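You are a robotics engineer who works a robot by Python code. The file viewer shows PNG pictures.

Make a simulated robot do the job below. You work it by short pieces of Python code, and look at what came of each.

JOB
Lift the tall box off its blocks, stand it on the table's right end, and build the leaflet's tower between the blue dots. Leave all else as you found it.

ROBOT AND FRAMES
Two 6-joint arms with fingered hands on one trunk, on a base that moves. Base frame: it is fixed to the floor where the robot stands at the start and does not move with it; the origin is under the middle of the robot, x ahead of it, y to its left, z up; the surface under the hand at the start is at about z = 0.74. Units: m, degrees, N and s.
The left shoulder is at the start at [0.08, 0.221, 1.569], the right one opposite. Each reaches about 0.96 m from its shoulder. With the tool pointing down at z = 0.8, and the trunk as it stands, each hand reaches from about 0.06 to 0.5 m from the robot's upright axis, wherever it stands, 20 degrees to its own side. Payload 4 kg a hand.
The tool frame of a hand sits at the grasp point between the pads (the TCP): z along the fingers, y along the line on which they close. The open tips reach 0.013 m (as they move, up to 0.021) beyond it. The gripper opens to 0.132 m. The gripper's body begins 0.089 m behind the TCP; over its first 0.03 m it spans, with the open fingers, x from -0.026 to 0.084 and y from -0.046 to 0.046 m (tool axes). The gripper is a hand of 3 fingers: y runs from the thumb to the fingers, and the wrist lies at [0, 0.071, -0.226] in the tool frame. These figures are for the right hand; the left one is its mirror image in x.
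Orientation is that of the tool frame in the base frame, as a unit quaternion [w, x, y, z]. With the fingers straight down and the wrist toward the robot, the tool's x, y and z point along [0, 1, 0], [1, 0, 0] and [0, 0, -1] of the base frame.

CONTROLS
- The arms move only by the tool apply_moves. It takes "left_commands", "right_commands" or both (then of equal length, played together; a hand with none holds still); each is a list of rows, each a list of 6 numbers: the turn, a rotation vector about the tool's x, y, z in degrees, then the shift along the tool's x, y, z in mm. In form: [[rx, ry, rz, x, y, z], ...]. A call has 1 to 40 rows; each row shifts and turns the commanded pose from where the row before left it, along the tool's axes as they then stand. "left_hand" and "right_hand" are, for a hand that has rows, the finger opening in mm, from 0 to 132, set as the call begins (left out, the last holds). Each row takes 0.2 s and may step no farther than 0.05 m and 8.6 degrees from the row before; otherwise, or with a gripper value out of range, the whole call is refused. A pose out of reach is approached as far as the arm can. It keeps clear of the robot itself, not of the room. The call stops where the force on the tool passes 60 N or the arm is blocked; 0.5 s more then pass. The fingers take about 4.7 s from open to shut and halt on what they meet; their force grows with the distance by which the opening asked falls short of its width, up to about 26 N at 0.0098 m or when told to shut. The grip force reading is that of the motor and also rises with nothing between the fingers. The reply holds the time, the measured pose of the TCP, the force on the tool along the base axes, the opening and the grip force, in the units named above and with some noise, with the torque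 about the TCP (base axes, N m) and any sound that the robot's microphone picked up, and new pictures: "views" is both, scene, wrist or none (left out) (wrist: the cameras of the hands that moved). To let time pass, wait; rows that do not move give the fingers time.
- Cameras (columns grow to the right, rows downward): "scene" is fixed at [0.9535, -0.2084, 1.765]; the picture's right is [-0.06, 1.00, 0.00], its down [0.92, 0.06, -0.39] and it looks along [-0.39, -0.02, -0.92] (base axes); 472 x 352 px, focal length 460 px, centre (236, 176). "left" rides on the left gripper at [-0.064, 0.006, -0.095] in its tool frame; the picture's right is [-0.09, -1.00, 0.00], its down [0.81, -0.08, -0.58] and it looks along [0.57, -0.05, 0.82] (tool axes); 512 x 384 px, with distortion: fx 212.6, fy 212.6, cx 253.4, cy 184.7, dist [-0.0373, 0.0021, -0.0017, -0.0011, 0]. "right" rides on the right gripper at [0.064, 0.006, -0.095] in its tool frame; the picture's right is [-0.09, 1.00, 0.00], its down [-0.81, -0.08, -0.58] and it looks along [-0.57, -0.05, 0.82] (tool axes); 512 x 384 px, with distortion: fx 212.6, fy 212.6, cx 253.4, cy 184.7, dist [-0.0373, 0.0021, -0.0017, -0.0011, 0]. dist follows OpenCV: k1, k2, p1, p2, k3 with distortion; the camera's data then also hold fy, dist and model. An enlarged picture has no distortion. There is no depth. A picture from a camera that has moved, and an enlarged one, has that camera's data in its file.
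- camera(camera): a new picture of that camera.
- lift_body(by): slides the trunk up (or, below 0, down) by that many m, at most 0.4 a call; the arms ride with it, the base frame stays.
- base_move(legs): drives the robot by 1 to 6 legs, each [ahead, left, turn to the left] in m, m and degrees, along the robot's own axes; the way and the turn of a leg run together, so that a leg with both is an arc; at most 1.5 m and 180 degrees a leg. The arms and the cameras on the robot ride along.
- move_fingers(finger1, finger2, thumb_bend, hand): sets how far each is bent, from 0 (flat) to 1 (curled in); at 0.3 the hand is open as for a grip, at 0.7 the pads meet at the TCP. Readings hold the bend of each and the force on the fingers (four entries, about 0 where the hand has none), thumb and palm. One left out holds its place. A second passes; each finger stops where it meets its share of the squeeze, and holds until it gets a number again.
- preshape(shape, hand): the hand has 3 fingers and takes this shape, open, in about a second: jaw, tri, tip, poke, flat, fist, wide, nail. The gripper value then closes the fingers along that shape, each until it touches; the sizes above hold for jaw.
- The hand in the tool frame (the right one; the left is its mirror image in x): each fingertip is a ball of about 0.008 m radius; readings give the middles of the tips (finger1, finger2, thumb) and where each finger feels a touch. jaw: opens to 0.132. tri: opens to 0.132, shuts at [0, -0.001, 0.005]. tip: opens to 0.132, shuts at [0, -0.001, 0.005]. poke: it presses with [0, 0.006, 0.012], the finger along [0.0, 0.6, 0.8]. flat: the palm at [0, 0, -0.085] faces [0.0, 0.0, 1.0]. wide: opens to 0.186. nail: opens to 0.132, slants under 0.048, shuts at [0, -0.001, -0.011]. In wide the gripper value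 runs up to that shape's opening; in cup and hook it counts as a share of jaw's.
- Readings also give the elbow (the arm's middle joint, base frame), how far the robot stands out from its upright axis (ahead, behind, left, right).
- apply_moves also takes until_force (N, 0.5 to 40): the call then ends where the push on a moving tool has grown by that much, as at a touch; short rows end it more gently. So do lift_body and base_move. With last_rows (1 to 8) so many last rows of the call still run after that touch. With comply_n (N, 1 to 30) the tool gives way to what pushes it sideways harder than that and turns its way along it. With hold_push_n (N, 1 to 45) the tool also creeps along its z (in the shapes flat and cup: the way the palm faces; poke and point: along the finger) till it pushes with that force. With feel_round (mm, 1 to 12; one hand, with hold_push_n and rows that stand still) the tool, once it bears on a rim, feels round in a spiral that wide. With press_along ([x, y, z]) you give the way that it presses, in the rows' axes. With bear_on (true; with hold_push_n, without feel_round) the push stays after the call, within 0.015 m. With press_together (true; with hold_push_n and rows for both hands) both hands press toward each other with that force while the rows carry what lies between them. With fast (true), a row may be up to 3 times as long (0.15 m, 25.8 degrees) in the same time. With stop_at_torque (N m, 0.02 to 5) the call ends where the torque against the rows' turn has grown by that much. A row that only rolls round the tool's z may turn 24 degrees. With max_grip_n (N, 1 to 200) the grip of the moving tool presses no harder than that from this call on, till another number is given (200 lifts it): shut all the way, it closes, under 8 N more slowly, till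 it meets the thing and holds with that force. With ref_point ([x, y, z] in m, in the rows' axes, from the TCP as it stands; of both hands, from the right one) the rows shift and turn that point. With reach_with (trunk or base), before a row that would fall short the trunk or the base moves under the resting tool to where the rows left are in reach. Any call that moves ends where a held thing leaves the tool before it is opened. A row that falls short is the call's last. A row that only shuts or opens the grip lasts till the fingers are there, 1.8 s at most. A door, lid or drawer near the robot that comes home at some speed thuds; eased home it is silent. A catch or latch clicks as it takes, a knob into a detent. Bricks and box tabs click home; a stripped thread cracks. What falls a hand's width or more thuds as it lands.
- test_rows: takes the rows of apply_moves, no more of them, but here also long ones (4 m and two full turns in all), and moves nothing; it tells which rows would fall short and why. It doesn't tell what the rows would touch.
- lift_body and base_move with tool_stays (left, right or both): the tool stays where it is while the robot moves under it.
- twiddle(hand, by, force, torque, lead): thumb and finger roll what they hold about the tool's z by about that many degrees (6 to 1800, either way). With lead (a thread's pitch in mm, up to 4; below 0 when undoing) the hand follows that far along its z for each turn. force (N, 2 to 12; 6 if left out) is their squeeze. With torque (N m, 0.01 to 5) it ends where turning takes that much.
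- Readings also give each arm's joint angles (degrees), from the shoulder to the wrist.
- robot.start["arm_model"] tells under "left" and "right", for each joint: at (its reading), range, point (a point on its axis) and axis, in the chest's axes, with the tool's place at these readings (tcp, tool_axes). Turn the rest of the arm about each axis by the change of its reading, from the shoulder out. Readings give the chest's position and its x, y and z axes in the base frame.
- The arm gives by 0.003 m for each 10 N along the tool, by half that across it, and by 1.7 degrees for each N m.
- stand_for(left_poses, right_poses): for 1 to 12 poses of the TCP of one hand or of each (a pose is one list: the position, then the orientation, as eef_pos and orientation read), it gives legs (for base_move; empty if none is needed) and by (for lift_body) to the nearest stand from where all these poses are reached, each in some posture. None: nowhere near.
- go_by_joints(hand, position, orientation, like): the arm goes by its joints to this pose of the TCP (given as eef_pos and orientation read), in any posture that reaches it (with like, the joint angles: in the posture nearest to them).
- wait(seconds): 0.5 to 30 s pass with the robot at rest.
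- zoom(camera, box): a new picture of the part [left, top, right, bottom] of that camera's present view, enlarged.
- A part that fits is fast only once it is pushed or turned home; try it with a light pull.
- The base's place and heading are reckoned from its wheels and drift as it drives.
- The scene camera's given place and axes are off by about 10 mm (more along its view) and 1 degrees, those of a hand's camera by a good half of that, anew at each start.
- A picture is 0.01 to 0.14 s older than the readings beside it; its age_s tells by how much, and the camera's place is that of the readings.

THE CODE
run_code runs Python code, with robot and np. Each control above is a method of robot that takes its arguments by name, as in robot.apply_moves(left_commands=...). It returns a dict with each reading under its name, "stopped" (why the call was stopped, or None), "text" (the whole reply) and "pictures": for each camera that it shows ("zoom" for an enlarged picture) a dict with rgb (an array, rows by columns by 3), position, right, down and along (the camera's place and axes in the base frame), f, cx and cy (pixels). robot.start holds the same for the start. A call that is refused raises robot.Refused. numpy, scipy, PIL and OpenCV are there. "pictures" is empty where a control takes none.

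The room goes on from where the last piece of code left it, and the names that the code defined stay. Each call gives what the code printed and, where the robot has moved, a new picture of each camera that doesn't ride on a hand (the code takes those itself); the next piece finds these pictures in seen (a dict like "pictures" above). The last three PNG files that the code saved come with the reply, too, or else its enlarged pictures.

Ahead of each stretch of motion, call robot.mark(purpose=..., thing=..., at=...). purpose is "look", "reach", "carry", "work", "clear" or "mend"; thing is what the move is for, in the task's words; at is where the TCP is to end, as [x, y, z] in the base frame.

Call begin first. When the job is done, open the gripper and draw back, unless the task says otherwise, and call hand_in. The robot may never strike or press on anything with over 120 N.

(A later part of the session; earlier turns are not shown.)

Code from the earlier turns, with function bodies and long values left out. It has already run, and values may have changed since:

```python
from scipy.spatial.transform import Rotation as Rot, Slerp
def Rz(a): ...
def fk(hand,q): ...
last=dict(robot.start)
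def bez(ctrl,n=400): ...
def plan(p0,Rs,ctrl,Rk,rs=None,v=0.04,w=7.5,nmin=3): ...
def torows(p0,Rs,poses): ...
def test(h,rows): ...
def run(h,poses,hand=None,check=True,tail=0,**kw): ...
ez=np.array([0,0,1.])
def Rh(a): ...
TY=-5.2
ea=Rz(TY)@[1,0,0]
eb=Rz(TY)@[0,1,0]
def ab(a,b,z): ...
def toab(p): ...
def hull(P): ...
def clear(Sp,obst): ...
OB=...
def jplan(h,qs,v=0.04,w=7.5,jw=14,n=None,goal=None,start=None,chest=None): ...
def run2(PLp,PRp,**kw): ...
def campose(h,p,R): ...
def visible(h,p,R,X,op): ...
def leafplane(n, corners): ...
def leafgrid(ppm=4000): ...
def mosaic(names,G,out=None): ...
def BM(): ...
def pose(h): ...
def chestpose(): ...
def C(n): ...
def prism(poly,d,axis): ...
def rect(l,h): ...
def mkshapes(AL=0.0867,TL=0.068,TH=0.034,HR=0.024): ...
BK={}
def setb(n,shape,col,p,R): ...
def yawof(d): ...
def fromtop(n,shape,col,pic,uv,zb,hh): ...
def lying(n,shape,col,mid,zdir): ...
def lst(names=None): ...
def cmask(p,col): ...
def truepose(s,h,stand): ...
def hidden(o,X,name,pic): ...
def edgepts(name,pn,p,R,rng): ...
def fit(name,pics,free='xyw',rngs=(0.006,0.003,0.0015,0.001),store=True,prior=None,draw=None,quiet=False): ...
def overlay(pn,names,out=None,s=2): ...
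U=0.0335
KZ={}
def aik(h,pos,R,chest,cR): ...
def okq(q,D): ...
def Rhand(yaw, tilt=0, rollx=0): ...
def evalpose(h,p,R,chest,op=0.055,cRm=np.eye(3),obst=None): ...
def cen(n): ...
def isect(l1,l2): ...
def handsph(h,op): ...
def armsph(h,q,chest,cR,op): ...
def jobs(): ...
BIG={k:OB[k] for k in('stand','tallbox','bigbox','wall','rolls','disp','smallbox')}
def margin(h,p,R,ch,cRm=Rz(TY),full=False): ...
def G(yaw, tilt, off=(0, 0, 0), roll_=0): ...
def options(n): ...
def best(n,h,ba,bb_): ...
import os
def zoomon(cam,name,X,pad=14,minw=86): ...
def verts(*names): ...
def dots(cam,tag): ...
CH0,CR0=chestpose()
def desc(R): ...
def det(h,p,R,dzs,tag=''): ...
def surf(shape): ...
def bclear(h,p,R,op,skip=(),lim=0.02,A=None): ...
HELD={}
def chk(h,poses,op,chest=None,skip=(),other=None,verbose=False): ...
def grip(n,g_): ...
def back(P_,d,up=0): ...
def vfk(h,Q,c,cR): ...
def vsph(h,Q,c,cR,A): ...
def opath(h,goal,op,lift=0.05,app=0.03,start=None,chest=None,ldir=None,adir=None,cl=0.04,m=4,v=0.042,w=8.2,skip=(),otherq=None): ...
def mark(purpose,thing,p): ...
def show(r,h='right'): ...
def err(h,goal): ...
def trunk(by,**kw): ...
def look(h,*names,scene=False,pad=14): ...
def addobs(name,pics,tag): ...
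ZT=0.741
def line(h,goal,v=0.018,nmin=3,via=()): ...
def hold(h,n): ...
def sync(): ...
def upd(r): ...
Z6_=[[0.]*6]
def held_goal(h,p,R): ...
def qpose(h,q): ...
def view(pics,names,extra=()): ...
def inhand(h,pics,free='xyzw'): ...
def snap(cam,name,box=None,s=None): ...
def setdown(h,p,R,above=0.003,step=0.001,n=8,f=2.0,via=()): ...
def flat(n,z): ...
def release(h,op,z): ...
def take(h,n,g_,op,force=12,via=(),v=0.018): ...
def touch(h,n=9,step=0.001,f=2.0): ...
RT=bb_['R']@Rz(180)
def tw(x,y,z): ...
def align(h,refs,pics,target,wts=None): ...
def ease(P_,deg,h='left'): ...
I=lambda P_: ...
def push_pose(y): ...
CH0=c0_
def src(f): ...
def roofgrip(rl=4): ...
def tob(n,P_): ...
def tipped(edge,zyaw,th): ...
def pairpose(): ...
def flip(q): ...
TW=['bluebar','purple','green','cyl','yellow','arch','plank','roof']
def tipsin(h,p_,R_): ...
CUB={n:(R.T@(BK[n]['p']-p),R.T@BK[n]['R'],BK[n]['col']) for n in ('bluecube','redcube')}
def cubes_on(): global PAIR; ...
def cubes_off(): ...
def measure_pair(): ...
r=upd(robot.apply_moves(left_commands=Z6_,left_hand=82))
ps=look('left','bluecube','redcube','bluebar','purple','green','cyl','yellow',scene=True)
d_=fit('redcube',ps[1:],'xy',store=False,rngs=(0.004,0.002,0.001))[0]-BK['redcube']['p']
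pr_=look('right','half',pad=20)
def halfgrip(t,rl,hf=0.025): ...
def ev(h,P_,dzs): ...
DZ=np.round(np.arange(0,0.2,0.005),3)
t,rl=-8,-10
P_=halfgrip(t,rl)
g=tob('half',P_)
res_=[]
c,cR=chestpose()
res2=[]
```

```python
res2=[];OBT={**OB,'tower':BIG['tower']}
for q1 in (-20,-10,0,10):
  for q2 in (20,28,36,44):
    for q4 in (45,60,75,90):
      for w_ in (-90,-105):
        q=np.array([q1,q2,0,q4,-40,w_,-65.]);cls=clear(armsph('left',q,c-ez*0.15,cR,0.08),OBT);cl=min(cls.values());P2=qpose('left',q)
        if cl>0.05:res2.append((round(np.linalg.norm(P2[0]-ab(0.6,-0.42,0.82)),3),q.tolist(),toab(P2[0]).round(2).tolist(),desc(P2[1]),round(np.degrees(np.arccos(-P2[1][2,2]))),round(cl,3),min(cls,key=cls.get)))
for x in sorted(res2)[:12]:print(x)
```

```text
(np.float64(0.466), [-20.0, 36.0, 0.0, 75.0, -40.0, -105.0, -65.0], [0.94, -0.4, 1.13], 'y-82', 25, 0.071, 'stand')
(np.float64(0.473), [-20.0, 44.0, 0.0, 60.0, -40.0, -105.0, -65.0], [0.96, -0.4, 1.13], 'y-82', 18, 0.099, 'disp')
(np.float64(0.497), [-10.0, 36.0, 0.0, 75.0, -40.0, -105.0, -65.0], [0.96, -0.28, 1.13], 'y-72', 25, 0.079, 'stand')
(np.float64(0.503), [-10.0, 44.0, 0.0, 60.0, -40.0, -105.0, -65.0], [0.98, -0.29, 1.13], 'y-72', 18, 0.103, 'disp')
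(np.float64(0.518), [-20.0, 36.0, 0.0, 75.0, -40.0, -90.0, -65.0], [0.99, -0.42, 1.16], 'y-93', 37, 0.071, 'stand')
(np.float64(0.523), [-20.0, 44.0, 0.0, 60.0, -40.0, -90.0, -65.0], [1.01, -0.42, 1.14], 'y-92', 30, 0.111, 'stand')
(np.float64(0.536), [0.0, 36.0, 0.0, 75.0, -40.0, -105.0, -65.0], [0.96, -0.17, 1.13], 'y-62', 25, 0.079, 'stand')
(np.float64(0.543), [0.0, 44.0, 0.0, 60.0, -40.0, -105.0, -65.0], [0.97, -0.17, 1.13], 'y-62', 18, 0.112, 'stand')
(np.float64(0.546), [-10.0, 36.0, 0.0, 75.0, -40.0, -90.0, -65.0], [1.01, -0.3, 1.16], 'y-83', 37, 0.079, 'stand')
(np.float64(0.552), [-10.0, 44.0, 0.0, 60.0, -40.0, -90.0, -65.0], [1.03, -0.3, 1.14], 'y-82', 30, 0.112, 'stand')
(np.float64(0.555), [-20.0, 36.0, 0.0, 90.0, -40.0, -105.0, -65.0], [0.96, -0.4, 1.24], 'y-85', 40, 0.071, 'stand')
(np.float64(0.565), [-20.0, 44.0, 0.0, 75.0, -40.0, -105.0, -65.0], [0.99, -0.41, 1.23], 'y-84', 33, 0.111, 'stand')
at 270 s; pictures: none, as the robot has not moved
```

```python
qp=np.array([4,30,0,78,-35,-105,-72.]);print({k:round(v*1000) for k,v in clear(armsph('left',qp,c-ez*0.14,cR,0.08),OBT).items() if v<0.15})
PK=qpose('left',qp);print(toab(PK[0]),desc(PK[1]))
p0,Rs=pose('left')
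I_=lambda p,R:aik('left',p,R,c,cR)[0]
e1=(p0-ea*0.012+ez*0.012,Rs);e2=(p0-ea*0.017+ez*0.045,Rs)
head=[(p0-ea*0.005+ez*0.003,Rs),e1,(p0-ea*0.016+ez*0.028,Rs),e2]
tail=opath('left',PK,0.08,lift=0.08,app=0,start=e2,ldir=(eb+ez*0.35)/1.06,cl=0.035)
PL=head+tail
chk('left',PL,0.081,verbose=True)
print([min(list(bclear('left',p+ea*0.002,R,0.081).values())+[99]) for p,R in PL]);print([desc(R) for p,R in PL],[round(np.degrees(np.arccos(-R[2,2]))) for p,R in PL])
GH=halfgrip(-8,-10);GR=(GH[0]+ez*(0.14+0.03),GH[1])
PR=line('right',GR,v=0.01);chk('right',PR,0.05);chk('right',[(GH[0]+ez*0.03,GH[1]),GH],0.05,chest=c-ez*0.14,verbose=True,other=[(PK[0]-ez*0.14,PK[1])])
print(test('left',torows(*pose('left'),PL))['text'])
```

```text
{'stand': 53, 'rail': 120, 'rolls': 80, 'disp': 149, 'bigbox': 126}
[ 0.9049 -0.154   1.0806] y-65
1 [ 0.6125 -0.5311  0.7664] [-55.  19.   0.  38. -32. -87. -19.]
2 [ 0.6055 -0.5311  0.7754] [-56.  17.   0.  44. -31. -90. -21.]
3 [ 0.6015 -0.5311  0.7914] [-56.  14.   0.  51. -31. -94. -23.]
4 [ 0.6005 -0.5311  0.8084] [-56.  12.   0.  57. -31. -98. -25.]
5 [ 0.6012 -0.5181  0.8122] [-55.  10.   0.  61. -32. -98. -26.]
6 [ 0.6004 -0.4922  0.8203] [ -53.    5.    0.   69.  -32. -100.  -29.]
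7 [ 0.5904 -0.4675  0.8299] [ -48.   -0.    0.   78.  -27. -101.  -32.]
8 [ 0.5797 -0.4625  0.8372] [ -44.   -3.    0.   84.  -21. -101.  -32.]
9 [ 0.5698 -0.464   0.8465] [ -41.   -6.    0.   88.  -14. -101.  -32.]
10 [ 0.5614 -0.4689  0.8589] [ -38.   -8.    0.   92.   -8. -102.  -31.]
11 [ 0.5549 -0.4757  0.8746] [ -35.  -10.    0.   96.   -1. -102.  -30.]
12 [ 0.5506 -0.4835  0.8936] [ -33.  -11.    0.  100.    6. -102.  -29.]
13 [ 0.5489 -0.4913  0.9154] [ -30.  -13.    0.  103.   13. -103.  -27.]
14 [ 0.5507 -0.4981  0.9392] [ -27.  -14.    0.  106.   19. -103.  -24.]
15 [ 0.558  -0.5024  0.9614] [ -25.  -14.    0.  108.   25. -104.  -19.]
16 [ 0.5751 -0.5003  0.9679] [ -23.  -13.    0.  108.   28. -106.  -12.]
17 [ 0.5952 -0.4921  0.955 ] [ -24.  -10.    0.  106.   25. -107.   -5.]
18 [ 0.6144 -0.4818  0.9398] [ -25.   -7.    0.  102.   20. -108.    1.]
19 [ 0.6335 -0.4705  0.9273] [ -27.   -4.    0.   99.   15. -109.    6.]
20 [ 0.653  -0.4588  0.9191] [ -28.   -1.    0.   95.    9. -110.   11.]
21 [ 0.673  -0.4473  0.9159] [ -30.    2.    0.   92.    3. -110.   15.]
22 [ 0.6937 -0.4364  0.9182] [ -32.    5.    0.   88.   -3. -111.   20.]
23 [ 0.7153 -0.4264  0.926 ] [ -33.    7.    0.   85.   -9. -111.   23.]
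24 [ 0.7381 -0.4171  0.9397] [ -34.   10.    0.   82.  -16. -112.   26.]
25 [ 0.7641 -0.4063  0.9602] [ -35.   12.    0.   79.  -23. -111.   28.]
26 [ 0.7913 -0.3845  0.9802] [ -32.   13.    0.   81.  -28. -109.   25.]
27 [ 0.8055 -0.3509  0.9882] [ -25.    9.    0.   88.  -26. -106.   14.]
28 [ 0.8087 -0.3255  0.9961] [ -19.    6.    0.   95.  -22. -103.    1.]
29 [ 0.8108 -0.3027  1.0082] [ -13.    4.    0.  100.  -19. -102.  -12.]
30 [ 0.8198 -0.2782  1.0191] [  -7.    5.    0.  101.  -18. -102.  -25.]
31 [ 0.838  -0.2533  1.0252] [  -4.   10.    0.   97.  -22. -104.  -36.]
32 [ 0.8581 -0.23    1.0334] [  -3.   16.    0.   90.  -26. -107.  -44.]
33 [ 0.8781 -0.2065  1.0481] [  -1.   23.    0.   84.  -32. -109.  -52.]
34 [ 0.8965 -0.1797  1.0689] [   1.   29.    0.   78.  -36. -109.  -62.]
35 [ 0.9036 -0.1614  1.0786] [   3.   30.    0.   77.  -36. -107.  -69.]
36 [ 0.9049 -0.154   1.0806] [   4.   30.    0.   78.  -35. -105.  -72.]
left 36 rows Dmax 0.7029 w -112.0 -87.0 r -72.0 28.0 dq 13.0 clear mm {'table': (10, 1), 'stand': (16, 3), 'green': (10, 1), 'yellow': (16, 1), 'purple': (9, 1), 'bluecube': (6, 1), 'redcube': (8, 2)}
[6.4, 6.3, 11.6, 18.2, 17.6, 18.3, 99, 99, 99, 99, 99, 99, 99, 99, 99, 99, 99, 99, 99, 99, 99, 99, 99, 99, 99, 99, 99, 99, 99, 99, 99, 99, 99, 99, 99, 99]
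['y-90', 'y-90', 'y-90', 'y-90', 'y-90', 'y-89', 'y-85', 'y-79', 'y-74', 'y-68', 'y-61', 'y-54', 'y-46', 'y-37', 'y-27', 'y-20', 'y-17', 'y-16', 'y-16', 'y-16', 'y-16', 'y-17', 'y-18', 'y-19', 'y-22', 'y-25', 'y-27', 'y-30', 'y-35', 'y-41', 'y-46', 'y-50', 'y-52', 'y-57', 'y-62', 'y-65'] [15, 15, 15, 15, 15, 14, 12, 13, 17, 22, 27, 33, 38, 43, 47, 46, 40, 33, 28, 24, 23, 25, 30, 37, 44, 49, 46, 44, 43, 40, 36, 30, 24, 19, 18, 18]
right 4 rows Dmax 0.6887 w -55.0 -47.0 r -132.0 -127.0 dq 4.0 clear mm {}
1 [ 0.9311 -0.667   0.7969] [  -2.   35.    0.   47.  -16.  -55. -132.]
2 [ 0.9311 -0.667   0.7669] [  -2.   38.    0.   36.  -18.  -47. -129.]
right 2 rows Dmax 0.7054 w -55.0 -47.0 r -132.0 -129.0 dq 11.0 clear mm {'table': (7, 2), 'half': (12, 2)}
every row is in reach
left fingertips at the last pose, as now bent (base frame): [[0.894, -0.283, 1.08], [0.915, -0.274, 1.086], [0.871, -0.187, 1.068]]
at 270 s; pictures: scene
```

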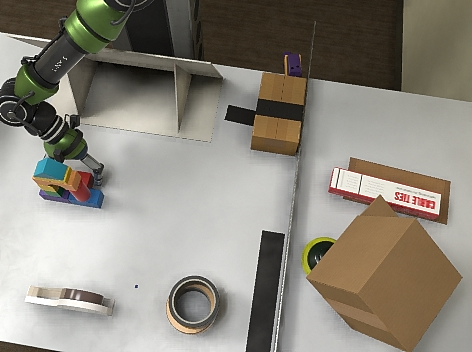

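```python
e2=(p0-ea*0.016+ez*0.040+eb*0.002,Rs)
head=[(p0-ea*0.005+ez*0.003,Rs),e1,(p0-ea*0.015+ez*0.026,Rs),e2]
qs=[I_(*e2),I_(e2[0]+eb*0.10+ez*0.025,Rs),I_(e2[0]+eb*0.21+ez*0.04+ea*0.02,Rs),np.array([-14,10,0,88,-40,-100,-58.]),qp]
tail=jplan('left',qs,v=0.044,goal=PK,start=e2)
PL=head+tail
chk('left',PL,0.081,verbose=True)
cl=[min(list(bclear('left',p+ea*0.002,R,0.081).values())+[99]) for p,R in PL];print(cl);print([desc(R) for p,R in PL],[round(np.degrees(np.arccos(-R[2,2]))) for p,R in PL])
print(test('left',torows(*pose('left'),PL))['text'])
```

```text
1 [ 0.6125 -0.5311  0.7664] [-55.  19.   0.  38. -32. -87. -19.]
2 [ 0.6055 -0.5311  0.7754] [-56.  17.   0.  44. -31. -90. -21.]
3 [ 0.6025 -0.5311  0.7894] [-56.  14.   0.  50. -31. -94. -22.]
4 [ 0.6015 -0.5291  0.8034] [-56.  12.   0.  56. -31. -97. -24.]
5 [ 0.6037 -0.5153  0.805 ] [-55.  10.   0.  59. -32. -97. -26.]
6 [ 0.6075 -0.4878  0.8095] [-52.   6.   0.  65. -33. -97. -29.]
7 [ 0.6131 -0.447   0.8189] [-47.   1.   0.  73. -35. -97. -35.]
8 [ 0.6223 -0.4077  0.8316] [-41.  -3.   0.  80. -37. -96. -40.]
9 [ 0.6413 -0.374   0.8478] [-35.  -5.   0.  85. -38. -94. -45.]
10 [ 0.6705 -0.3508  0.8674] [-29.  -4.   0.  87. -39. -94. -49.]
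11 [ 0.7028 -0.3346  0.8893] [-25.  -1.   0.  88. -40. -95. -52.]
12 [ 0.7353 -0.3198  0.912 ] [-21.   2.   0.  88. -40. -96. -55.]
13 [ 0.7668 -0.3037  0.9351] [-17.   6.   0.  87. -39. -98. -57.]
14 [ 0.7966 -0.2853  0.9586] [-14.  10.   0.  86. -39. -99. -59.]
15 [ 0.8243 -0.2641  0.9825] [ -10.   14.    0.   85.  -38. -100.  -62.]
16 [ 0.8493 -0.2401  1.0067] [  -6.   18.    0.   83.  -38. -102.  -64.]
17 [ 0.8712 -0.2135  1.0311] [  -3.   22.    0.   82.  -37. -103.  -67.]
18 [ 0.8898 -0.1847  1.0558] [   1.   26.    0.   80.  -36. -104.  -69.]
19 [ 0.9003 -0.1644  1.0723] [   3.   29.    0.   79.  -35. -105.  -71.]
20 [ 0.9049 -0.154   1.0806] [   4.   30.    0.   78.  -35. -105.  -72.]
left 20 rows Dmax 0.7029 w -105.0 -87.0 r -72.0 -19.0 dq 8.0 clear mm {'table': (10, 1), 'stand': (16, 3), 'green': (10, 1), 'yellow': (15, 6), 'purple': (9, 1), 'bluecube': (6, 1), 'redcube': (8, 2), 'arch': (11, 7), 'plank': (16, 7), 'cyl': (10, 7)}
[6.4, 6.3, 10.4, 17.2, 15.0, 13.4, 7.6, 18.5, 99, 99, 99, 99, 99, 99, 99, 99, 99, 99, 99, 99]
['y-90', 'y-90', 'y-90', 'y-90', 'y-90', 'y-90', 'y-90', 'y-89', 'y-88', 'y-86', 'y-83', 'y-80', 'y-77', 'y-75', 'y-72', 'y-70', 'y-68', 'y-66', 'y-65', 'y-65'] [15, 15, 15, 15, 15, 14, 14, 15, 15, 16, 17, 18, 18, 19, 19, 18, 18, 18, 18, 18]
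every row is in reach
left fingertips at the last pose, as now bent (base frame): [[0.894, -0.283, 1.08], [0.915, -0.274, 1.087], [0.871, -0.187, 1.068]]
at 270 s; pictures: scene
```

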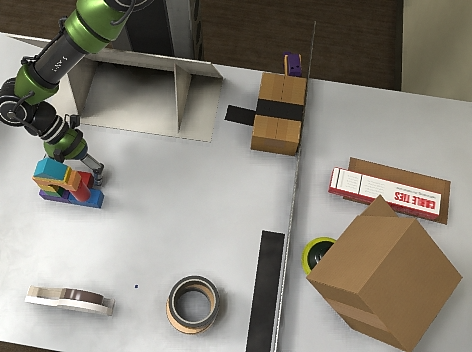

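```python
qs=[I_(*e2),I_(e2[0]+eb*0.09+ez*0.025-ea*0.014,Rs),I_(e2[0]+eb*0.21+ez*0.04-ea*0.01,Rs),np.array([-14,10,0,88,-40,-100,-58.]),qp]
tail=jplan('left',qs,v=0.044,goal=PK,start=e2);PL=head+tail
dense=head+jplan('left',qs,v=0.01,goal=PK,start=e2)
chk('left',dense,0.081)
cl=[min(list(bclear('left',p+ea*0.002,R,0.081).values())+[99]) for p,R in dense];print(cl[:24])
assert min(cl)>=4 and min(cl[3:])>=12
mark('clear','red cube and blue cube',PK[0])
run2(PL,[pose('right')]*(len(PL)-len(PR)-4)+line('right',GR,v=0.006,nmin=len(PR)+4));err('left',PK);err('right',GR)
ps=look(None,*TW,'redcube','bluecube',scene=True)
for n in TW+['redcube']: fit(n,ps,'xy' if n=='cyl' else 'xyw',store=False,rngs=(0.003,0.0015,0.001))
view(ps,[])
c,cR=chestpose()
for h in ('left','right'):print(h,{k:round(v*1000) for k,v in clear(armsph(h,last[h+'_joint angles'],c-ez*0.14,cR,0.06),OBT).items() if v<0.1})
```

```text
left 67 rows Dmax 0.7029 w -105.0 -87.0 r -72.0 -19.0 dq 6.0 clear mm {'table': (10, 1), 'stand': (16, 3), 'green': (10, 1), 'yellow': (16, 1), 'purple': (9, 1), 'bluecube': (6, 1), 'redcube': (8, 2)}
[6.4, 6.3, 10.4, 17.2, 17.2, 17.4, 17.6, 17.8, 18.9, 99, 99, 99, 19.3, 19.7, 19.6, 99, 99, 99, 99, 99, 99, 99, 99, 99]
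left t 275.6 stop None ab [ 0.9064 -0.1553  1.0808] F [0.6, -0.4, -0.2] op 0.0809 ff [0.1, 0.1, 0.1, 0.1, 0.0, 0.0] q [4.0, 29.0, 0.0, 80.0, -35.0, -106.0, -73.0] chest z 1.5427 {}
right t 275.6 stop None ab [ 0.9324 -0.6649  0.9373] F [1.2, 0.8, -0.4] op 0.0501 ff [0.1, 0.1, 0.0, 0.0, 0.0, 0.0] q [-2.0, 34.0, 0.0, 49.0, -16.0, -56.0, -132.0] chest z 1.5427 {}
  err mm [ 1.4 -1.3  0.2] deg [-0.1 -0.  -0.5]
  err mm [1.3 2.1 0.4] deg [-0.2 -0.1  0. ]
bluebar ab [ 0.6592 -0.4981  0.741 ] xyaw 89.9 z [0. 0. 1.] moved mm [-0.  -0.1  0. ] n [32] res mm 0.07
purple ab [ 0.6588 -0.5666  0.741 ] xyaw 91.0 z [0. 0. 1.] moved mm [-0.5 -0.2  0. ] n [13] res mm 0.06
green ab [ 0.6582 -0.5636  0.7745] xyaw 92.7 z [0. 0. 1.] moved mm [-0.1 -1.1  0. ] n [15] res mm 0.09
cyl ab [ 0.6604 -0.5007  0.7745] xyaw -37.8 z [0. 0. 1.] moved mm [ 0.4 -0.   0. ] n [56] res mm 0.08
yellow ab [ 0.6584 -0.5616  0.808 ] xyaw 90.1 z [0. 0. 1.] moved mm [-0.3 -0.   0. ] n [32] res mm 0.05
arch ab [ 0.6589 -0.5329  0.8415] xyaw -90.4 z [0. 0. 1.] moved mm [ 0.2 -0.   0. ] n [87] res mm 0.1
plank ab [ 0.6584 -0.5338  0.875 ] xyaw 90.8 z [0. 0. 1.] moved mm [ 0.5 -0.6  0. ] n [58] res mm 0.14
roof ab [ 0.6584 -0.535   0.8918] xyaw -88.9 z [0. 0. 1.] moved mm [ 0.1 -0.1  0. ] n [78] res mm 0.07
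redcube ab [ 0.6215 -0.5149  0.741 ] xyaw 180.4 z [0. 0. 1.] moved mm [-0. -0.  0.] n [40] res mm 0.05
left {'stand': 50, 'rolls': 86}
right {'table': 40, 'stand': 75, 'disp': 39}
at 276 s; pictures: scene, t.png
```

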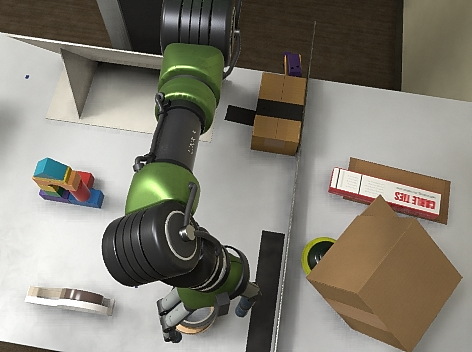

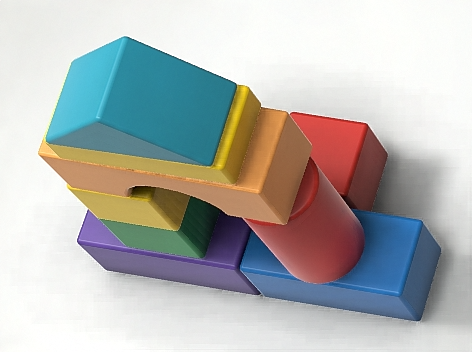

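```python
mark('reach','green half-round',GH[0])
trunk(-0.14)
pr_=look('right','half',pad=30);fit('half',pr_);fit('half',pr_,'xyzw',store=False);fit('half',pr_,'xyws',store=False);view(pr_,['half'])
GH=halfgrip(-8,-10);print(toab(GH[0]-pose('right')[0]))
```

```text
left t 278.0 stop None ab [ 0.9058 -0.1563  0.9412] F [-0.1, -0.3, 0.0] op 0.0809 ff [0.1, 0.1, 0.0, 0.0, 0.0, 0.0] q [4.0, 29.0, 0.0, 80.0, -35.0, -106.0, -73.0] chest z 1.4018 {}
right t 278.0 stop None ab [ 0.9319 -0.6656  0.7961] F [0.0, -0.3, -0.5] op 0.0501 ff [0.1, 0.0, 0.0, 0.0, 0.1, 0.0] q [-2.0, 34.0, 0.0, 49.0, -16.0, -56.0, -132.0] chest z 1.4018 {}
half ab [ 0.9218 -0.6591  0.7578] xyaw 53.3 z [ 0.802 -0.597  0.   ] moved mm [ 0.5 -0.2  0. ] n [74] res mm 0.05
half ab [ 0.9219 -0.6589  0.7574] xyaw 53.2 z [ 0.801 -0.599  0.   ] moved mm [ 0.1  0.2 -0.4] n [74] res mm 0.03
half ab [ 0.9218 -0.6592  0.7578] xyaw 53.2 z [ 0.801 -0.599  0.   ] moved mm [ 0. -0.  0.] n [74] res mm 0.03 scale 0.9971
[-0.0001 -0.0013 -0.03  ]
at 278 s; pictures: scene, t.png
```

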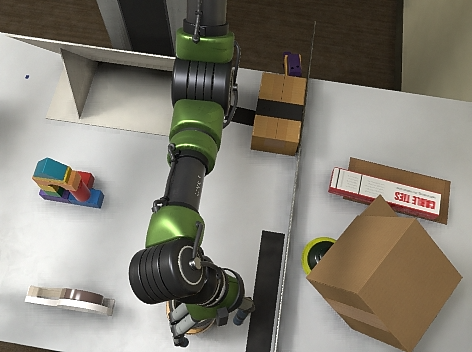

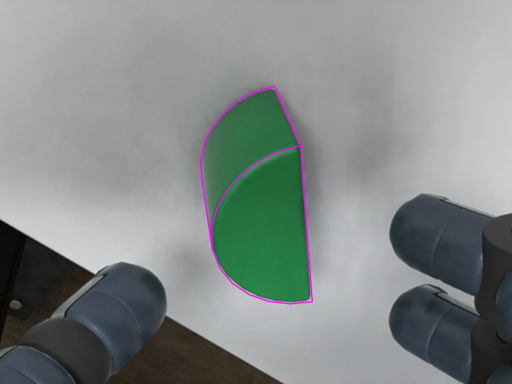

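```python
ps=take('right','half',tob('half',halfgrip(-8,-10,0.0255)),44,force=8,v=0.012);view(ps,['half'])
fit('half',ps,'xyzuvw',store=False)
print(tipsin('right',BK['half']['p'],BK['half']['R']))
Tt=tipped(ab(0.86,-0.668,ZT+0.0015),20,45);gt=held_goal('right',*Tt)
for dz in (0.05,0.055,0.06,0.065):print(ev('right',gt,[dz]),ev('right',(ab(0.86,-0.668,0.759)+0.004*Rz(200+TY)[:,0],Rhand(110,-15,0)),[dz]))
```

```text
right 5 rows Dmax 0.705 w -54.0 -47.0 r -132.0 -129.0 dq 3.0 clear mm {'table': (8, 5)}
5 rows
right t 279.6 stop None ab [ 0.9312 -0.6677  0.7674] F [0.2, 0.0, -0.5] op 0.0438 ff [0.1, 0.0, 0.0, 0.1, 0.0, 0.0] q [-2.0, 36.0, 0.0, 40.0, -18.0, -49.0, -130.0] chest z 1.4017 {}
  err mm [-0.5 -0.4  0. ] deg [-0.2 -0.1  0.1]
right t 281.3 stop None ab [ 0.9311 -0.6677  0.7672] F [-0.4, 0.8, -0.2] op 0.0206 ff [3.9, 3.6, 0.0, 0.0, 7.3, 0.0] q [-2.0, 36.0, 0.0, 40.0, -18.0, -49.0, -130.0] chest z 1.4017 {'right_mean force': [-0.04, 0.34, -0.15]}
[[0.011, 0.0111, 0.0041], [-0.0121, 0.013, 0.004], [0.0004, -0.0113, 0.0053]]
half ab [ 0.9221 -0.6584  0.7578] xyaw 54.1 z [ 0.81  -0.587  0.   ] moved mm [0.4 0.8 0. ] n [63] res mm 0.12
  in tool [-0.4 11.  11.4]
half ab [ 0.9215 -0.6591  0.7588] xyaw 54.8 z [ 0.817 -0.576 -0.015] moved mm [-0.6 -0.7  1. ] n [67] res mm 0.05
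[[-13.2   5.6  -5. ]
 [ 10.5   8.5  -4.3]
 [ -2.1   2.1  31.2]]
(-9,) (-9,)
(np.float64(0.6355696176743122), 0.055, 23, -44, 45, 29) (np.float64(0.5526770354129792), 0.055, 22, -45, -58, 37)
(0.9698574539328783, 0.06, 29, -42, 49, 29) (np.float64(0.9462762567273647), 0.06, 27, -47, -61, 37)
(0.9210963287029248, 0.065, 33, -41, 52, 28) (np.float64(1.2301664706595974), 0.065, 31, -48, -64, 37)
at 281 s; pictures: scene, t.png
```

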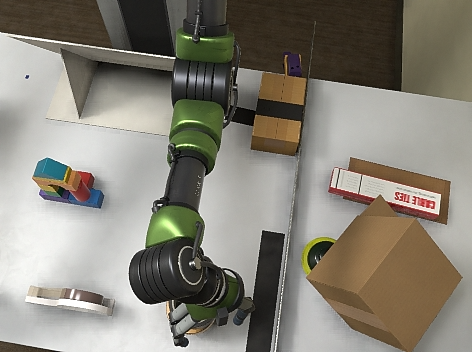

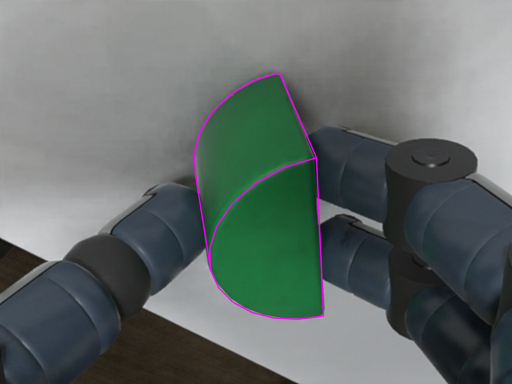

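```python
mark('carry','green half-round',gt[0])
trunk(0.104);sync()
ps=look('right','half',pad=25);fit('half',ps,'xyzuvw');hold('right','half');view(ps,['half']);print(tipsin('right',BK['half']['p'],BK['half']['R']))
Tt=tipped(ab(0.86,-0.668,ZT+0.003),20,43);gt=held_goal('right',*Tt);print(toab(gt[0]),desc(gt[1]),toab(-gt[1][:,2]))
p0,Rs=pose('right')
PR=plan(p0,Rs,[(p0+gt[0])/2+ez*0.01-ea*0.02,gt[0]+ez*0.035,gt[0]],[gt[1],gt[1]],rs=[0,0.9,1],v=0.025,w=7)
chk('right',PR,0.021,verbose=True);print(test('right',torows(*pose('right'),PR))['text'])
```

```text
left t 283.1 stop None ab [ 0.9057 -0.1561  1.0448] F [-1.1, -0.6, 0.0] op 0.0809 ff [0.0, 0.1, 0.1, 0.0, 0.0, 0.1] q [4.0, 29.0, 0.0, 80.0, -35.0, -106.0, -72.0] chest z 1.5066 {}
right t 283.1 stop None ab [ 0.9303 -0.6682  0.8691] F [-0.1, 0.1, -0.5] op 0.0206 ff [3.8, 3.7, 0.0, 0.1, 7.3, 0.1] q [-2.0, 36.0, 0.0, 40.0, -18.0, -49.0, -130.0] chest z 1.5066 {}
half ab [ 0.9212 -0.6599  0.8619] xyaw 54.8 z [ 0.817 -0.576 -0.015] moved mm [-0.7 -0.9  1.3] n [74] res mm 0.05
[[-11.8   4.6  -5.2]
 [ 12.    6.8  -4.2]
 [ -1.3   1.2  31.3]]
[ 0.8531 -0.6714  0.7708] y-162 [-0.4841 -0.2992  0.8223]
1 [ 0.9279 -0.6682  0.8676] [  -2.   35.    0.   40.  -17.  -46. -131.]
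2 [ 0.9217 -0.6684  0.8633] [  -1.   31.    0.   46.  -16.  -45. -135.]
3 [ 0.9124 -0.6687  0.8567] [  -1.   26.    0.   52.  -14.  -40. -141.]
4 [ 0.9033 -0.669   0.85  ] [  -1.   22.    0.   57.  -10.  -35. -148.]
5 [ 0.8944 -0.6693  0.8429] [   0.   18.    0.   60.   -4.  -30. -157.]
6 [ 0.8859 -0.6697  0.8354] [   1.   15.    0.   62.    5.  -24. -169.]
7 [ 0.8778 -0.67    0.8275] [  2.  12.   0.  62.  20. -19. 172.]
8 [ 0.8703 -0.6704  0.819 ] [  4.  11.   0.  61.  46. -16. 142.]
9 [ 0.8638 -0.6707  0.8097] [  5.  10.   0.  59.  75. -18. 109.]
10 [ 0.8586 -0.671   0.7996] [  7.  10.   0.  54.  96. -24.  84.]
11 [ 0.8551 -0.6712  0.7888] [  9.  12.   0.  48. 108. -32.  67.]
12 [ 0.8535 -0.6714  0.7786] [ 10.  14.   0.  41. 113. -36.  58.]
13 [ 0.8531 -0.6714  0.7708] [ 10.  15.   0.  37. 117. -37.  54.]
right 13 rows Dmax 0.7042 w -46.0 -16.0 r -169.0 172.0 dq 341.0 clear mm {'table': (6, 13), 'stand': (14, 10), 'held-table': (3, 13)}
right hand would fall short: row 7, 8, 9, 10, 11, 12 (row 7: joint 6 at its end (1 is at the shoulder); short by 0.006 m and 4.0 degrees; another posture of the arm reaches the last pose; with reach_with the robot looks for a place from which the rows are in reach)
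right fingertips at the last pose, as now bent (base frame): [[0.779, -0.755, 0.757], [0.772, -0.732, 0.759], [0.804, -0.737, 0.779]]
at 283 s; pictures: scene, t.png
```

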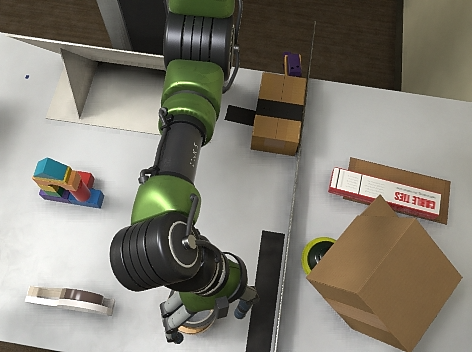

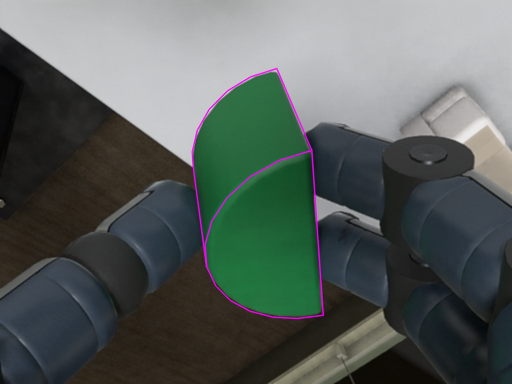

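```python
c,cR=chestpose();IR=lambda p,R:aik('right',p,R,c,cR)[0]
q0=IR(p0,Rs);q1=flip(IR(*gt));q1u=flip(IR(gt[0]+ez*0.015,gt[1]));print(q0.round(),q1.round(),q1u.round())
for qs in ([q0,q1],[q0,(q0+q1)/2+[0,-6,0,4,0,0,0],q1u,q1],[q0,(q0*2+q1)/3+[0,-6,0,0,0,0,0],q1u,q1]):
    PR=jplan('right',qs,v=0.025,w=7,jw=9,goal=gt)
    chk('right',PR,0.021,verbose=True);print([round(np.degrees(np.arccos(-R[2,2]))) for p,R in PR]);print(test('right',torows(*pose('right'),PR))['text'][:200])
```

```text
[  -2.   38.    0.   36.  -18.  -47. -129.] [  10.   15.    0.   37.  -63.   37. -126.] [  10.   12.    0.   45.  -70.   35. -118.]
1 [ 0.9334 -0.6745  0.865 ] [  -1.   37.    0.   36.  -19.  -45. -129.]
2 [ 0.9379 -0.6874  0.8556] [  -1.   36.    0.   36.  -22.  -40. -129.]
3 [ 0.9434 -0.7052  0.8425] [   1.   34.    0.   36.  -26.  -32. -129.]
4 [ 0.9463 -0.7187  0.8317] [   2.   32.    0.   36.  -31.  -23. -128.]
5 [ 0.9463 -0.7272  0.8224] [   3.   29.    0.   36.  -35.  -15. -128.]
6 [ 0.9431 -0.7307  0.8141] [   4.   27.    0.   36.  -40.   -7. -128.]
7 [ 0.9363 -0.7291  0.8063] [  5.  25.   0.  36. 136.  -1.  53.]
8 [ 0.9256 -0.7228  0.7987] [  6.  23.   0.  37. 132.  -9.  53.]
9 [ 0.9109 -0.7124  0.791 ] [  7.  21.   0.  37. 127. -17.  53.]
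10 [ 0.8925 -0.6989  0.7833] [  8.  19.   0.  37. 123. -25.  54.]
11 [ 0.873  -0.685   0.7766] [  9.  17.   0.  37. 120. -31.  54.]
12 [ 0.8598 -0.6759  0.7727] [ 10.  16.   0.  37. 118. -35.  54.]
13 [ 0.8531 -0.6714  0.7708] [ 10.  15.   0.  37. 117. -37.  54.]
right 13 rows Dmax 0.7056 w -45.0 -1.0 r -129.0 54.0 dq 181.0 clear mm {'table': (6, 13), 'stand': (27, 13), 'held-table': (3, 13)}
[11, 10, 9, 12, 16, 20, 23, 27, 29, 32, 33, 34, 35]
right hand would fall short: row 8 (row 8: joint 6 at its end (1 is at the shoulder); short by 0.013 m and 7.0 degrees; another posture of the arm reaches the last pose; with reach_with the robot look
1 [ 0.9312 -0.6738  0.8637] [  -1.   37.    0.   36.  -19.  -45. -129.]
2 [ 0.9315 -0.6854  0.8519] [  -1.   35.    0.   37.  -21.  -41. -129.]
3 [ 0.9316 -0.703   0.8349] [   0.   32.    0.   37.  -26.  -33. -128.]
4 [ 0.9309 -0.7173  0.8213] [   2.   29.    0.   38.  -31.  -25. -128.]
5 [ 0.929  -0.7265  0.8115] [   3.   27.    0.   39.  -35.  -17. -127.]
6 [ 0.9255 -0.7303  0.8044] [   4.   24.    0.   40.  -40.   -9. -126.]
7 [ 0.9198 -0.729   0.7991] [   5.   22.    0.   40.  -45.   -1. -126.]
8 [ 0.9116 -0.7231  0.7947] [  6.  20.   0.  41. 130.  -7.  56.]
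9 [ 0.9005 -0.7131  0.7904] [  7.  18.   0.  41. 126. -15.  56.]
10 [ 0.8864 -0.7001  0.7858] [  8.  16.   0.  41. 121. -22.  57.]
11 [ 0.8694 -0.685   0.7803] [  9.  15.   0.  41. 117. -30.  57.]
12 [ 0.8574 -0.6748  0.7754] [ 10.  15.   0.  39. 116. -35.  56.]
13 [ 0.8531 -0.6714  0.7708] [ 10.  15.   0.  37. 117. -37.  54.]
right 13 rows Dmax 0.7054 w -45.0 -1.0 r -129.0 57.0 dq 181.0 clear mm {'table': (6, 13), 'stand': (26, 12), 'held-table': (3, 13)}
[12, 10, 9, 11, 15, 19, 23, 26, 29, 31, 33, 34, 35]
right hand would fall short: row 8, 9, 10, 11, 12, 13 (row 8: the arm is stretched; short by 0.01 m and 7.0 degrees; another posture of the arm reaches the last pose; with reach_with the robot looks f
1 [ 0.9292 -0.6724  0.8634] [  -1.   37.    0.   36.  -19.  -46. -129.]
2 [ 0.926  -0.6813  0.851 ] [  -1.   36.    0.   36.  -21.  -42. -129.]
3 [ 0.9222 -0.6957  0.833 ] [  -0.   33.    0.   36.  -24.  -36. -129.]
4 [ 0.9195 -0.7109  0.8161] [   1.   31.    0.   37.  -28.  -29. -128.]
5 [ 0.9179 -0.7221  0.8041] [   2.   28.    0.   37.  -33.  -21. -127.]
6 [ 0.9161 -0.7284  0.7963] [   3.   25.    0.   38.  -38.  -13. -126.]
7 [ 0.9135 -0.7299  0.7912] [   4.   23.    0.   39.  -42.   -6. -125.]
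8 [ 0.9092 -0.7272  0.7879] [  5.  21.   0.  39. 133.  -1.  56.]
9 [ 0.9028 -0.7206  0.7854] [  6.  20.   0.  40. 129.  -9.  56.]
10 [ 0.8939 -0.711   0.7832] [  7.  18.   0.  40. 125. -16.  57.]
11 [ 0.8823 -0.6988  0.7808] [  8.  16.   0.  40. 121. -23.  57.]
12 [ 0.8682 -0.6849  0.7778] [  9.  15.   0.  40. 118. -30.  57.]
13 [ 0.8574 -0.6751  0.7746] [ 10.  15.   0.  39. 116. -35.  56.]
14 [ 0.8531 -0.6714  0.7708] [ 10.  15.   0.  37. 117. -37.  54.]
right 14 rows Dmax 0.7056 w -46.0 -1.0 r -129.0 57.0 dq 181.0 clear mm {'table': (6, 14), 'stand': (27, 13), 'held-table': (3, 14)}
[12, 10, 8, 9, 12, 15, 19, 23, 26, 29, 31, 33, 34, 35]
right hand would fall short: row 9, 10, 11, 12, 13, 14 (row 9: the arm is stretched; short by 0.009 m and 6.0 degrees; another posture of the arm reaches the last pose; with reach_with the robot looks
at 283 s; pictures: scene
```

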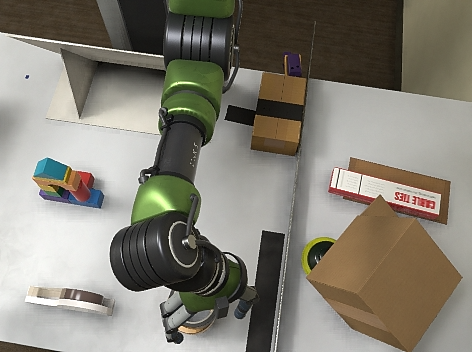

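```python
def wristoff(h):
    c,cR=chestpose();p,R=pose(h);pm,Rm=qpose(h,last[h+'_joint angles']);w=KZ[h]['w'];return (p+R@w)-(pm+Rm@w),np.degrees(Rot.from_matrix(R@Rm.T).as_rotvec())
dW,dr=wristoff('right');print(toab(dW),dr.round(2))
c2=c+dW;IR2=lambda p,R:aik('right',p,R,c2,cR)[0]
q0=IR2(p0,Rs);q1=flip(IR2(*gt));q1u=flip(IR2(gt[0]+ez*0.015,gt[1]));print(q0.round(1),last['right_joint angles'],q1.round())
def cross(h,qs,goal,ch,hw=5.0,v=0.028,w=8.2,jw=10,start=None):
    Q=bez(qs,400);F=[fk(h,q) for q in Q];Pg=np.array([cR@f[0]+ch for f in F]);Rg=Rot.from_matrix([cR@f[1] for f in F]);t=np.linspace(0,1,400)[:,None]
    p0,Rs=start or pose(h);Pg=Pg+(p0-Pg[0])*(1-t)+(goal[0]-Pg[-1])*t
    Rg=Rot.from_rotvec((Rot.from_matrix(Rs)*Rg[0].inv()).as_rotvec()*(1-t)+(Rot.from_matrix(goal[1])*Rg[-1].inv()).as_rotvec()*t)*Rg
    cst=np.r_[0,np.cumsum(np.max([np.linalg.norm(np.diff(Pg,axis=0),axis=1)/v,np.degrees((Rg[:-1].inv()*Rg[1:]).magnitude())/w,np.abs(np.diff(Q,axis=0)).max(1)/jw],0))]
    m=np.where(np.abs(Q[:,5])<hw)[0];i0,i1=m[0],m[-1]
    def ramp(T):
        for k in range(1,99):
            sp=np.minimum(1,np.arange(1,k+1)/3)
            if sp.sum()>=T:return np.cumsum(sp)/sp.sum()*T
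    u=np.r_[ramp(cst[i0]),cst[-1]-ramp(cst[-1]-cst[i1])[::-1],cst[-1]];ii=[int(np.abs(cst-x).argmin()) for x in u]
    return [(Pg[i],Rg[i].as_matrix()) for i in ii],Q[ii]
CAND=[]
for qs in ([q0,q1],[q0,(q0+q1)/2+[0,-4,0,4,0,0,0],q1u,q1]):
  for hw in (4.5,5.2):
    PR,Q_=cross('right',qs,gt,c2,hw);rows=np.array(torows(p0,Rs,PR));CAND.append(PR)
    chk('right',PR,0.021);print(Q_[:,5].round(),np.linalg.norm(rows[:,:3],axis=1).max().round(2),test('right',rows.tolist())['text'][:130])
```

```text
[ 0.0042 -0.001  -0.0033] [ 0.04  0.13 -0.  ]
[  -1.7   36.1    0.    39.6  -17.5  -48.9 -129.9] [-1.7, 36.1, 0.0, 39.6, -17.6, -48.8, -129.8] [  10.   14.    0.   40.  -65.   37. -123.]
right 13 rows Dmax 0.7056 w -45.0 -3.0 r -129.0 54.0 dq 211.0 clear mm {'table': (6, 13), 'stand': (27, 13), 'held-table': (3, 13)}
[-47. -41. -32. -23. -14.  -4.   4.  12.  19.  26.  31.  35.  37.] 7.93 every row is in reach
right fingertips at the last pose, as now bent (base frame): [[0.78, -0.755, 0.757], [0.772, -0.732, 0.759],
right 12 rows Dmax 0.7056 w -45.0 -4.0 r -129.0 54.0 dq 205.0 clear mm {'table': (6, 12), 'stand': (27, 12), 'held-table': (3, 12)}
[-47. -41. -32. -23. -14.  -5.   5.  14.  23.  30.  35.  37.] 8.58 every row is in reach
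right fingertips at the last pose, as now bent (base frame): [[0.779, -0.755, 0.757], [0.772, -0.732, 0.759]
right 12 rows Dmax 0.7053 w -45.0 -3.0 r -129.0 56.0 dq 206.0 clear mm {'table': (6, 12), 'stand': (27, 11), 'held-table': (3, 12)}
[-47. -41. -32. -23. -14.  -4.   4.  13.  22.  30.  34.  37.] 8.07 every row is in reach
right fingertips at the last pose, as now bent (base frame): [[0.779, -0.755, 0.757], [0.771, -0.732, 0.759]
right 12 rows Dmax 0.7053 w -45.0 -4.0 r -129.0 56.0 dq 200.0 clear mm {'table': (6, 12), 'stand': (27, 11), 'held-table': (3, 12)}
[-47. -42. -32. -23. -14.  -5.   5.  14.  23.  30.  35.  37.] 8.95 every row is in reach
right fingertips at the last pose, as now bent (base frame): [[0.779, -0.755, 0.757], [0.772, -0.732, 0.759]
at 283 s; pictures: scene
```

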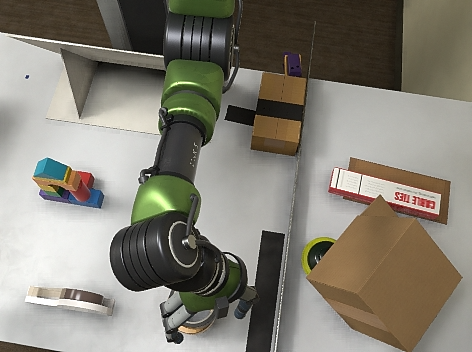

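```python
run('right',CAND[2]);err('right',gt);sync()
ps=look('right','half',pad=25);fit('half',ps,'xyzuvw');hold('right','half');view(ps,['half'])
p,R=pose('right');T_=np.array(last['right_fingertips'])@R.T+p;print([toab(t) for t in T_],verts('half')[:,2].min()-ZT)
print(last['right_bend'])
```

```text
12 rows
right t 286.1 stop None ab [ 0.8521 -0.6715  0.7725] F [-0.3, -0.2, -0.5] op 0.0205 ff [3.9, 3.5, 0.0, 0.0, 7.3, 0.0] q [10.0, 14.0, 0.0, 40.0, -65.0, 37.0, -124.0] chest z 1.5066 {}
  err mm [-1.  -0.1  1.7] deg [ 0.2 -0.2 -0.2]
half ab [ 0.8496 -0.6714  0.7579] xyaw 109.6 z [0.69  0.243 0.682] moved mm [ 0.1  0.1 -0.2] n [74] res mm 0.04
[array([ 0.8471, -0.685 ,  0.7578]), array([ 0.8382, -0.663 ,  0.7602]), array([ 0.8707, -0.6654,  0.7804])] 0.0045548357001254924
[0.64, 0.64, 0.64]
at 286 s; pictures: scene, t.png
```

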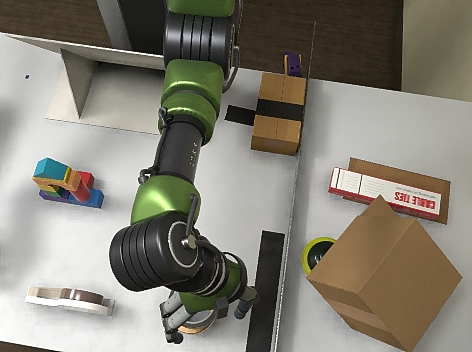

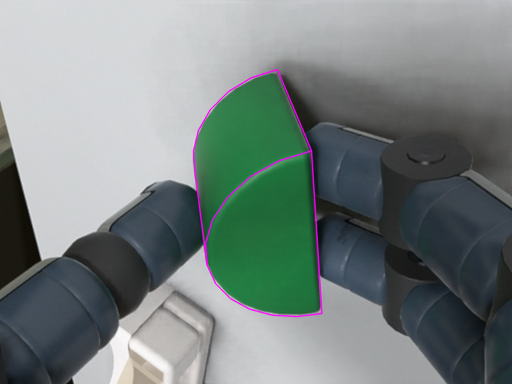

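```python
p0,Rs=pose('right');ds=Rz(200+TY)[:,0]
PR=[(p0-ez*0.0015,Rs),(p0-ez*0.0017+ds*0.001,Rs)]+[(p0-ez*0.0017+ds*0.001+(ez*0.0017+ds*0.0003)*i,Rs) for i in range(1,9)]
chk('right',PR[-1:],0.072)
mark('work','green half-round',PR[-1][0])
r=run('right',PR,hand=72);del HELD['right'];print([l for l in r['text'].split('\n') if 'sound' in l or 'heard' in l])
setb('half','half','green',ab(0.86,-0.668,ZT)+ds*0.008,Rz(TY+109.6))
ps=look('right','half',pad=40);fit('half',ps,rngs=(0.012,0.006,0.003,0.0015,0.001));view(ps,['half'])
```

```text
right 1 rows Dmax 0.6918 w -36.0 -36.0 r 61.0 61.0 dq 0 clear mm {'table': (5, 1), 'stand': (13, 1), 'held-table': (17, 1)}
10 rows
right t 288.5 stop None ab [ 0.8499 -0.6721  0.7842] F [0.4, 0.7, 0.3] op 0.0716 ff [0.0, 0.0, 0.1, 0.1, 0.1, 0.0] q [10.0, 11.0, 0.0, 47.0, -70.0, 35.0, -118.0] chest z 1.506 {}
[]
half ab [ 0.8437 -0.6743  0.741 ] xyaw 113.0 z [0. 0. 1.] moved mm [-8.8 -3.5  0. ] n [56] res mm 0.03
at 288 s; pictures: scene, t.png
```

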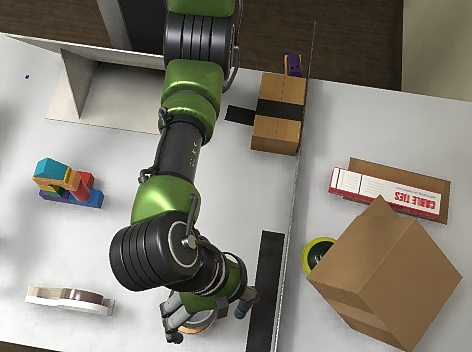

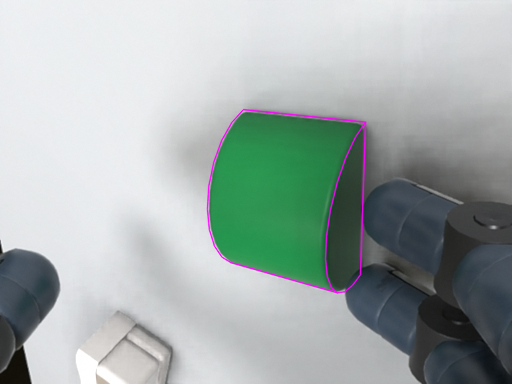

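```python
c,cR=chestpose();dW,dr=wristoff('right');c2=c+dW;print(toab(dW))
ghf=G(0,-13,(0,.0015,.0123));GH=grip('half',ghf);print(toab(GH[0]),desc(GH[1]),toab(-GH[1][:,2]),ev('right',GH,[0.062]))
Thf=((BK['redcube']['p']+BK['bluecube']['p'])/2+ez*U,RT@Rz(180));GF=(Thf[0]+Thf[1]@ghf[0],Thf[1]@ghf[1]);print(toab(Thf[0]),toab(GF[0]),desc(GF[1]),toab(-GF[1][:,2]),bclear('right',*GF,0.043,('half',),0.03))
p0,Rs=pose('right');GR=back(GH,0.02)
q0=flip(IR2(p0,Rs));q1=IR2(*GR);print(q0.round(1),last['right_joint angles'],q1.round())
PR,Q_=cross('right',[q0,q1],GR,c2,4.0);chk('right',PR,0.072,verbose=True)
Q2MIN=-8
PRo=opath2('right',GR,0.072,f0=True,lift=0,app=0,m=3,cl=0.015,chest=c2)
PR,Q_=cross('right',QP,GR,c2,4.0);chk('right',PR,0.072,verbose=True);rows=np.array(torows(p0,Rs,PR))
print(Q_[:,5].round(),[desc(R) for p,R in PR],[round(np.degrees(np.arccos(-R[2,2]))) for p,R in PR],np.linalg.norm(rows[:,:3],axis=1).max().round(2),test('right',rows.tolist())['text'][:130])
```

```text
[ 0.0038 -0.0008 -0.0021]
[ 0.8414 -0.6752  0.7577] y113 [-0.2071 -0.0879  0.9744] (1.5111632068525591, 0.062, 36, -48, -70, 45)
[ 0.6221 -0.5317  0.7745] [ 0.6195 -0.5318  0.7912] y90 [-0.225  -0.0004  0.9744] {'green': 12.8, 'plank': 15.6, 'yellow': 15.3, 'purple': 16.9, 'bluebar': 9.7, 'cyl': 3.0, 'arch': 10.0, 'roof': 13.9, 'bluecube': 3.8, 'redcube': 1.1}
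[  10.2   10.8    0.    47.2  -70.4   35.2 -117.1] [10.2, 10.8, 0.0, 47.2, -70.2, 35.4, -117.5] [ -8.  18.   0.  51. -45. -54. -78.]
1 [ 0.8534 -0.6747  0.7838] [ 10.  12.   0.  45. 112. -33.  62.]
2 [ 0.8595 -0.6794  0.7823] [  9.  13.   0.  45. 113. -28.  65.]
3 [ 0.8666 -0.6852  0.7804] [  7.  13.   0.  46. 116. -20.  67.]
4 [ 0.8715 -0.6899  0.7788] [  6.  14.   0.  46. 120. -12.  69.]
5 [ 0.8745 -0.6934  0.7774] [  4.  14.   0.  46. 129.  -4.  66.]
6 [ 0.8754 -0.6955  0.7762] [  3.  15.   0.  47. -72.  -3. -87.]
7 [ 0.8746 -0.6963  0.7753] [  1.  16.   0.  47. -61. -10. -93.]
8 [ 0.8722 -0.696   0.7747] [ -0.  16.   0.  47. -58. -17. -91.]
9 [ 0.8683 -0.6945  0.7743] [ -2.  17.   0.  47. -55. -24. -89.]
10 [ 0.8628 -0.6919  0.7743] [ -3.  17.   0.  48. -52. -31. -86.]
11 [ 0.8558 -0.6881  0.7747] [ -4.  18.   0.  48. -50. -39. -83.]
12 [ 0.8474 -0.6832  0.7756] [ -6.  18.   0.  48. -48. -46. -80.]
13 [ 0.8408 -0.6792  0.7766] [ -7.  19.   0.  48. -46. -51. -78.]
14 [ 0.8373 -0.677   0.7772] [ -7.  19.   0.  49. -46. -53. -77.]
right 14 rows Dmax 0.6912 w -53.0 -3.0 r -93.0 69.0 dq 201.0 clear mm {'table': (4, 4), 'stand': (15, 1), 'disp': (32, 14), 'half': (-13, 4)}
1 [ 0.8499 -0.6738  0.786 ] [ 10.  11.   0.  47. 110. -33.  63.]
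2 [ 0.8494 -0.6765  0.7893] [  8.   9.   0.  51. 110. -28.  66.]
3 [ 0.8479 -0.6796  0.7945] [  6.   7.   0.  56. 109. -20.  70.]
4 [ 0.8458 -0.6813  0.7986] [  4.   5.   0.  60. 109. -12.  74.]
5 [ 0.844  -0.6809  0.7997] [  2.   5.   0.  62. 113.  -4.  75.]
6 [ 0.8433 -0.6786  0.7967] [ -1.   5.   0.  62. -83.  -4. -84.]
7 [ 0.8439 -0.6753  0.7905] [ -3.   6.   0.  60. -77. -11. -84.]
8 [ 0.8448 -0.6734  0.7855] [ -5.   8.   0.  58. -74. -18. -82.]
9 [ 0.8449 -0.6737  0.7837] [ -6.   9.   0.  57. -70. -25. -80.]
10 [ 0.8435 -0.6751  0.7831] [ -7.  10.   0.  56. -65. -32. -79.]
11 [ 0.841  -0.6764  0.7824] [ -8.  11.   0.  56. -61. -38. -78.]
12 [ 0.8383 -0.6769  0.7809] [ -8.  13.   0.  54. -56. -44. -78.]
13 [ 0.8367 -0.6768  0.7789] [ -8.  16.   0.  52. -51. -49. -78.]
14 [ 0.8367 -0.6768  0.7777] [ -8.  18.   0.  50. -47. -52. -77.]
15 [ 0.8373 -0.677   0.7772] [ -7.  19.   0.  49. -46. -53. -77.]
right 15 rows Dmax 0.6874 w -53.0 -4.0 r -84.0 75.0 dq 196.0 clear mm {'table': (7, 1), 'stand': (-10, 4), 'disp': (32, 15), 'half': (2, 1)}
[ 33.  27.  19.  12.   4.  -4. -11. -18. -25. -32. -38. -44. -49. -52.
 -54.] ['y-164', 'y-167', 'y-173', 'y181', 'y174', 'y167', 'y159', 'y152', 'y145', 'y138', 'y131', 'y125', 'y119', 'y115', 'y113'] [34, 33, 31, 30, 29, 28, 26, 25, 24, 22, 20, 18, 15, 14, 13] 7.47 every row is in reach
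right fingertips at the last pose, as now bent (base frame): [[0.746, -0.707, 0.77], [0.769, -0.7, 0.775], [
at 288 s; pictures: scene
```

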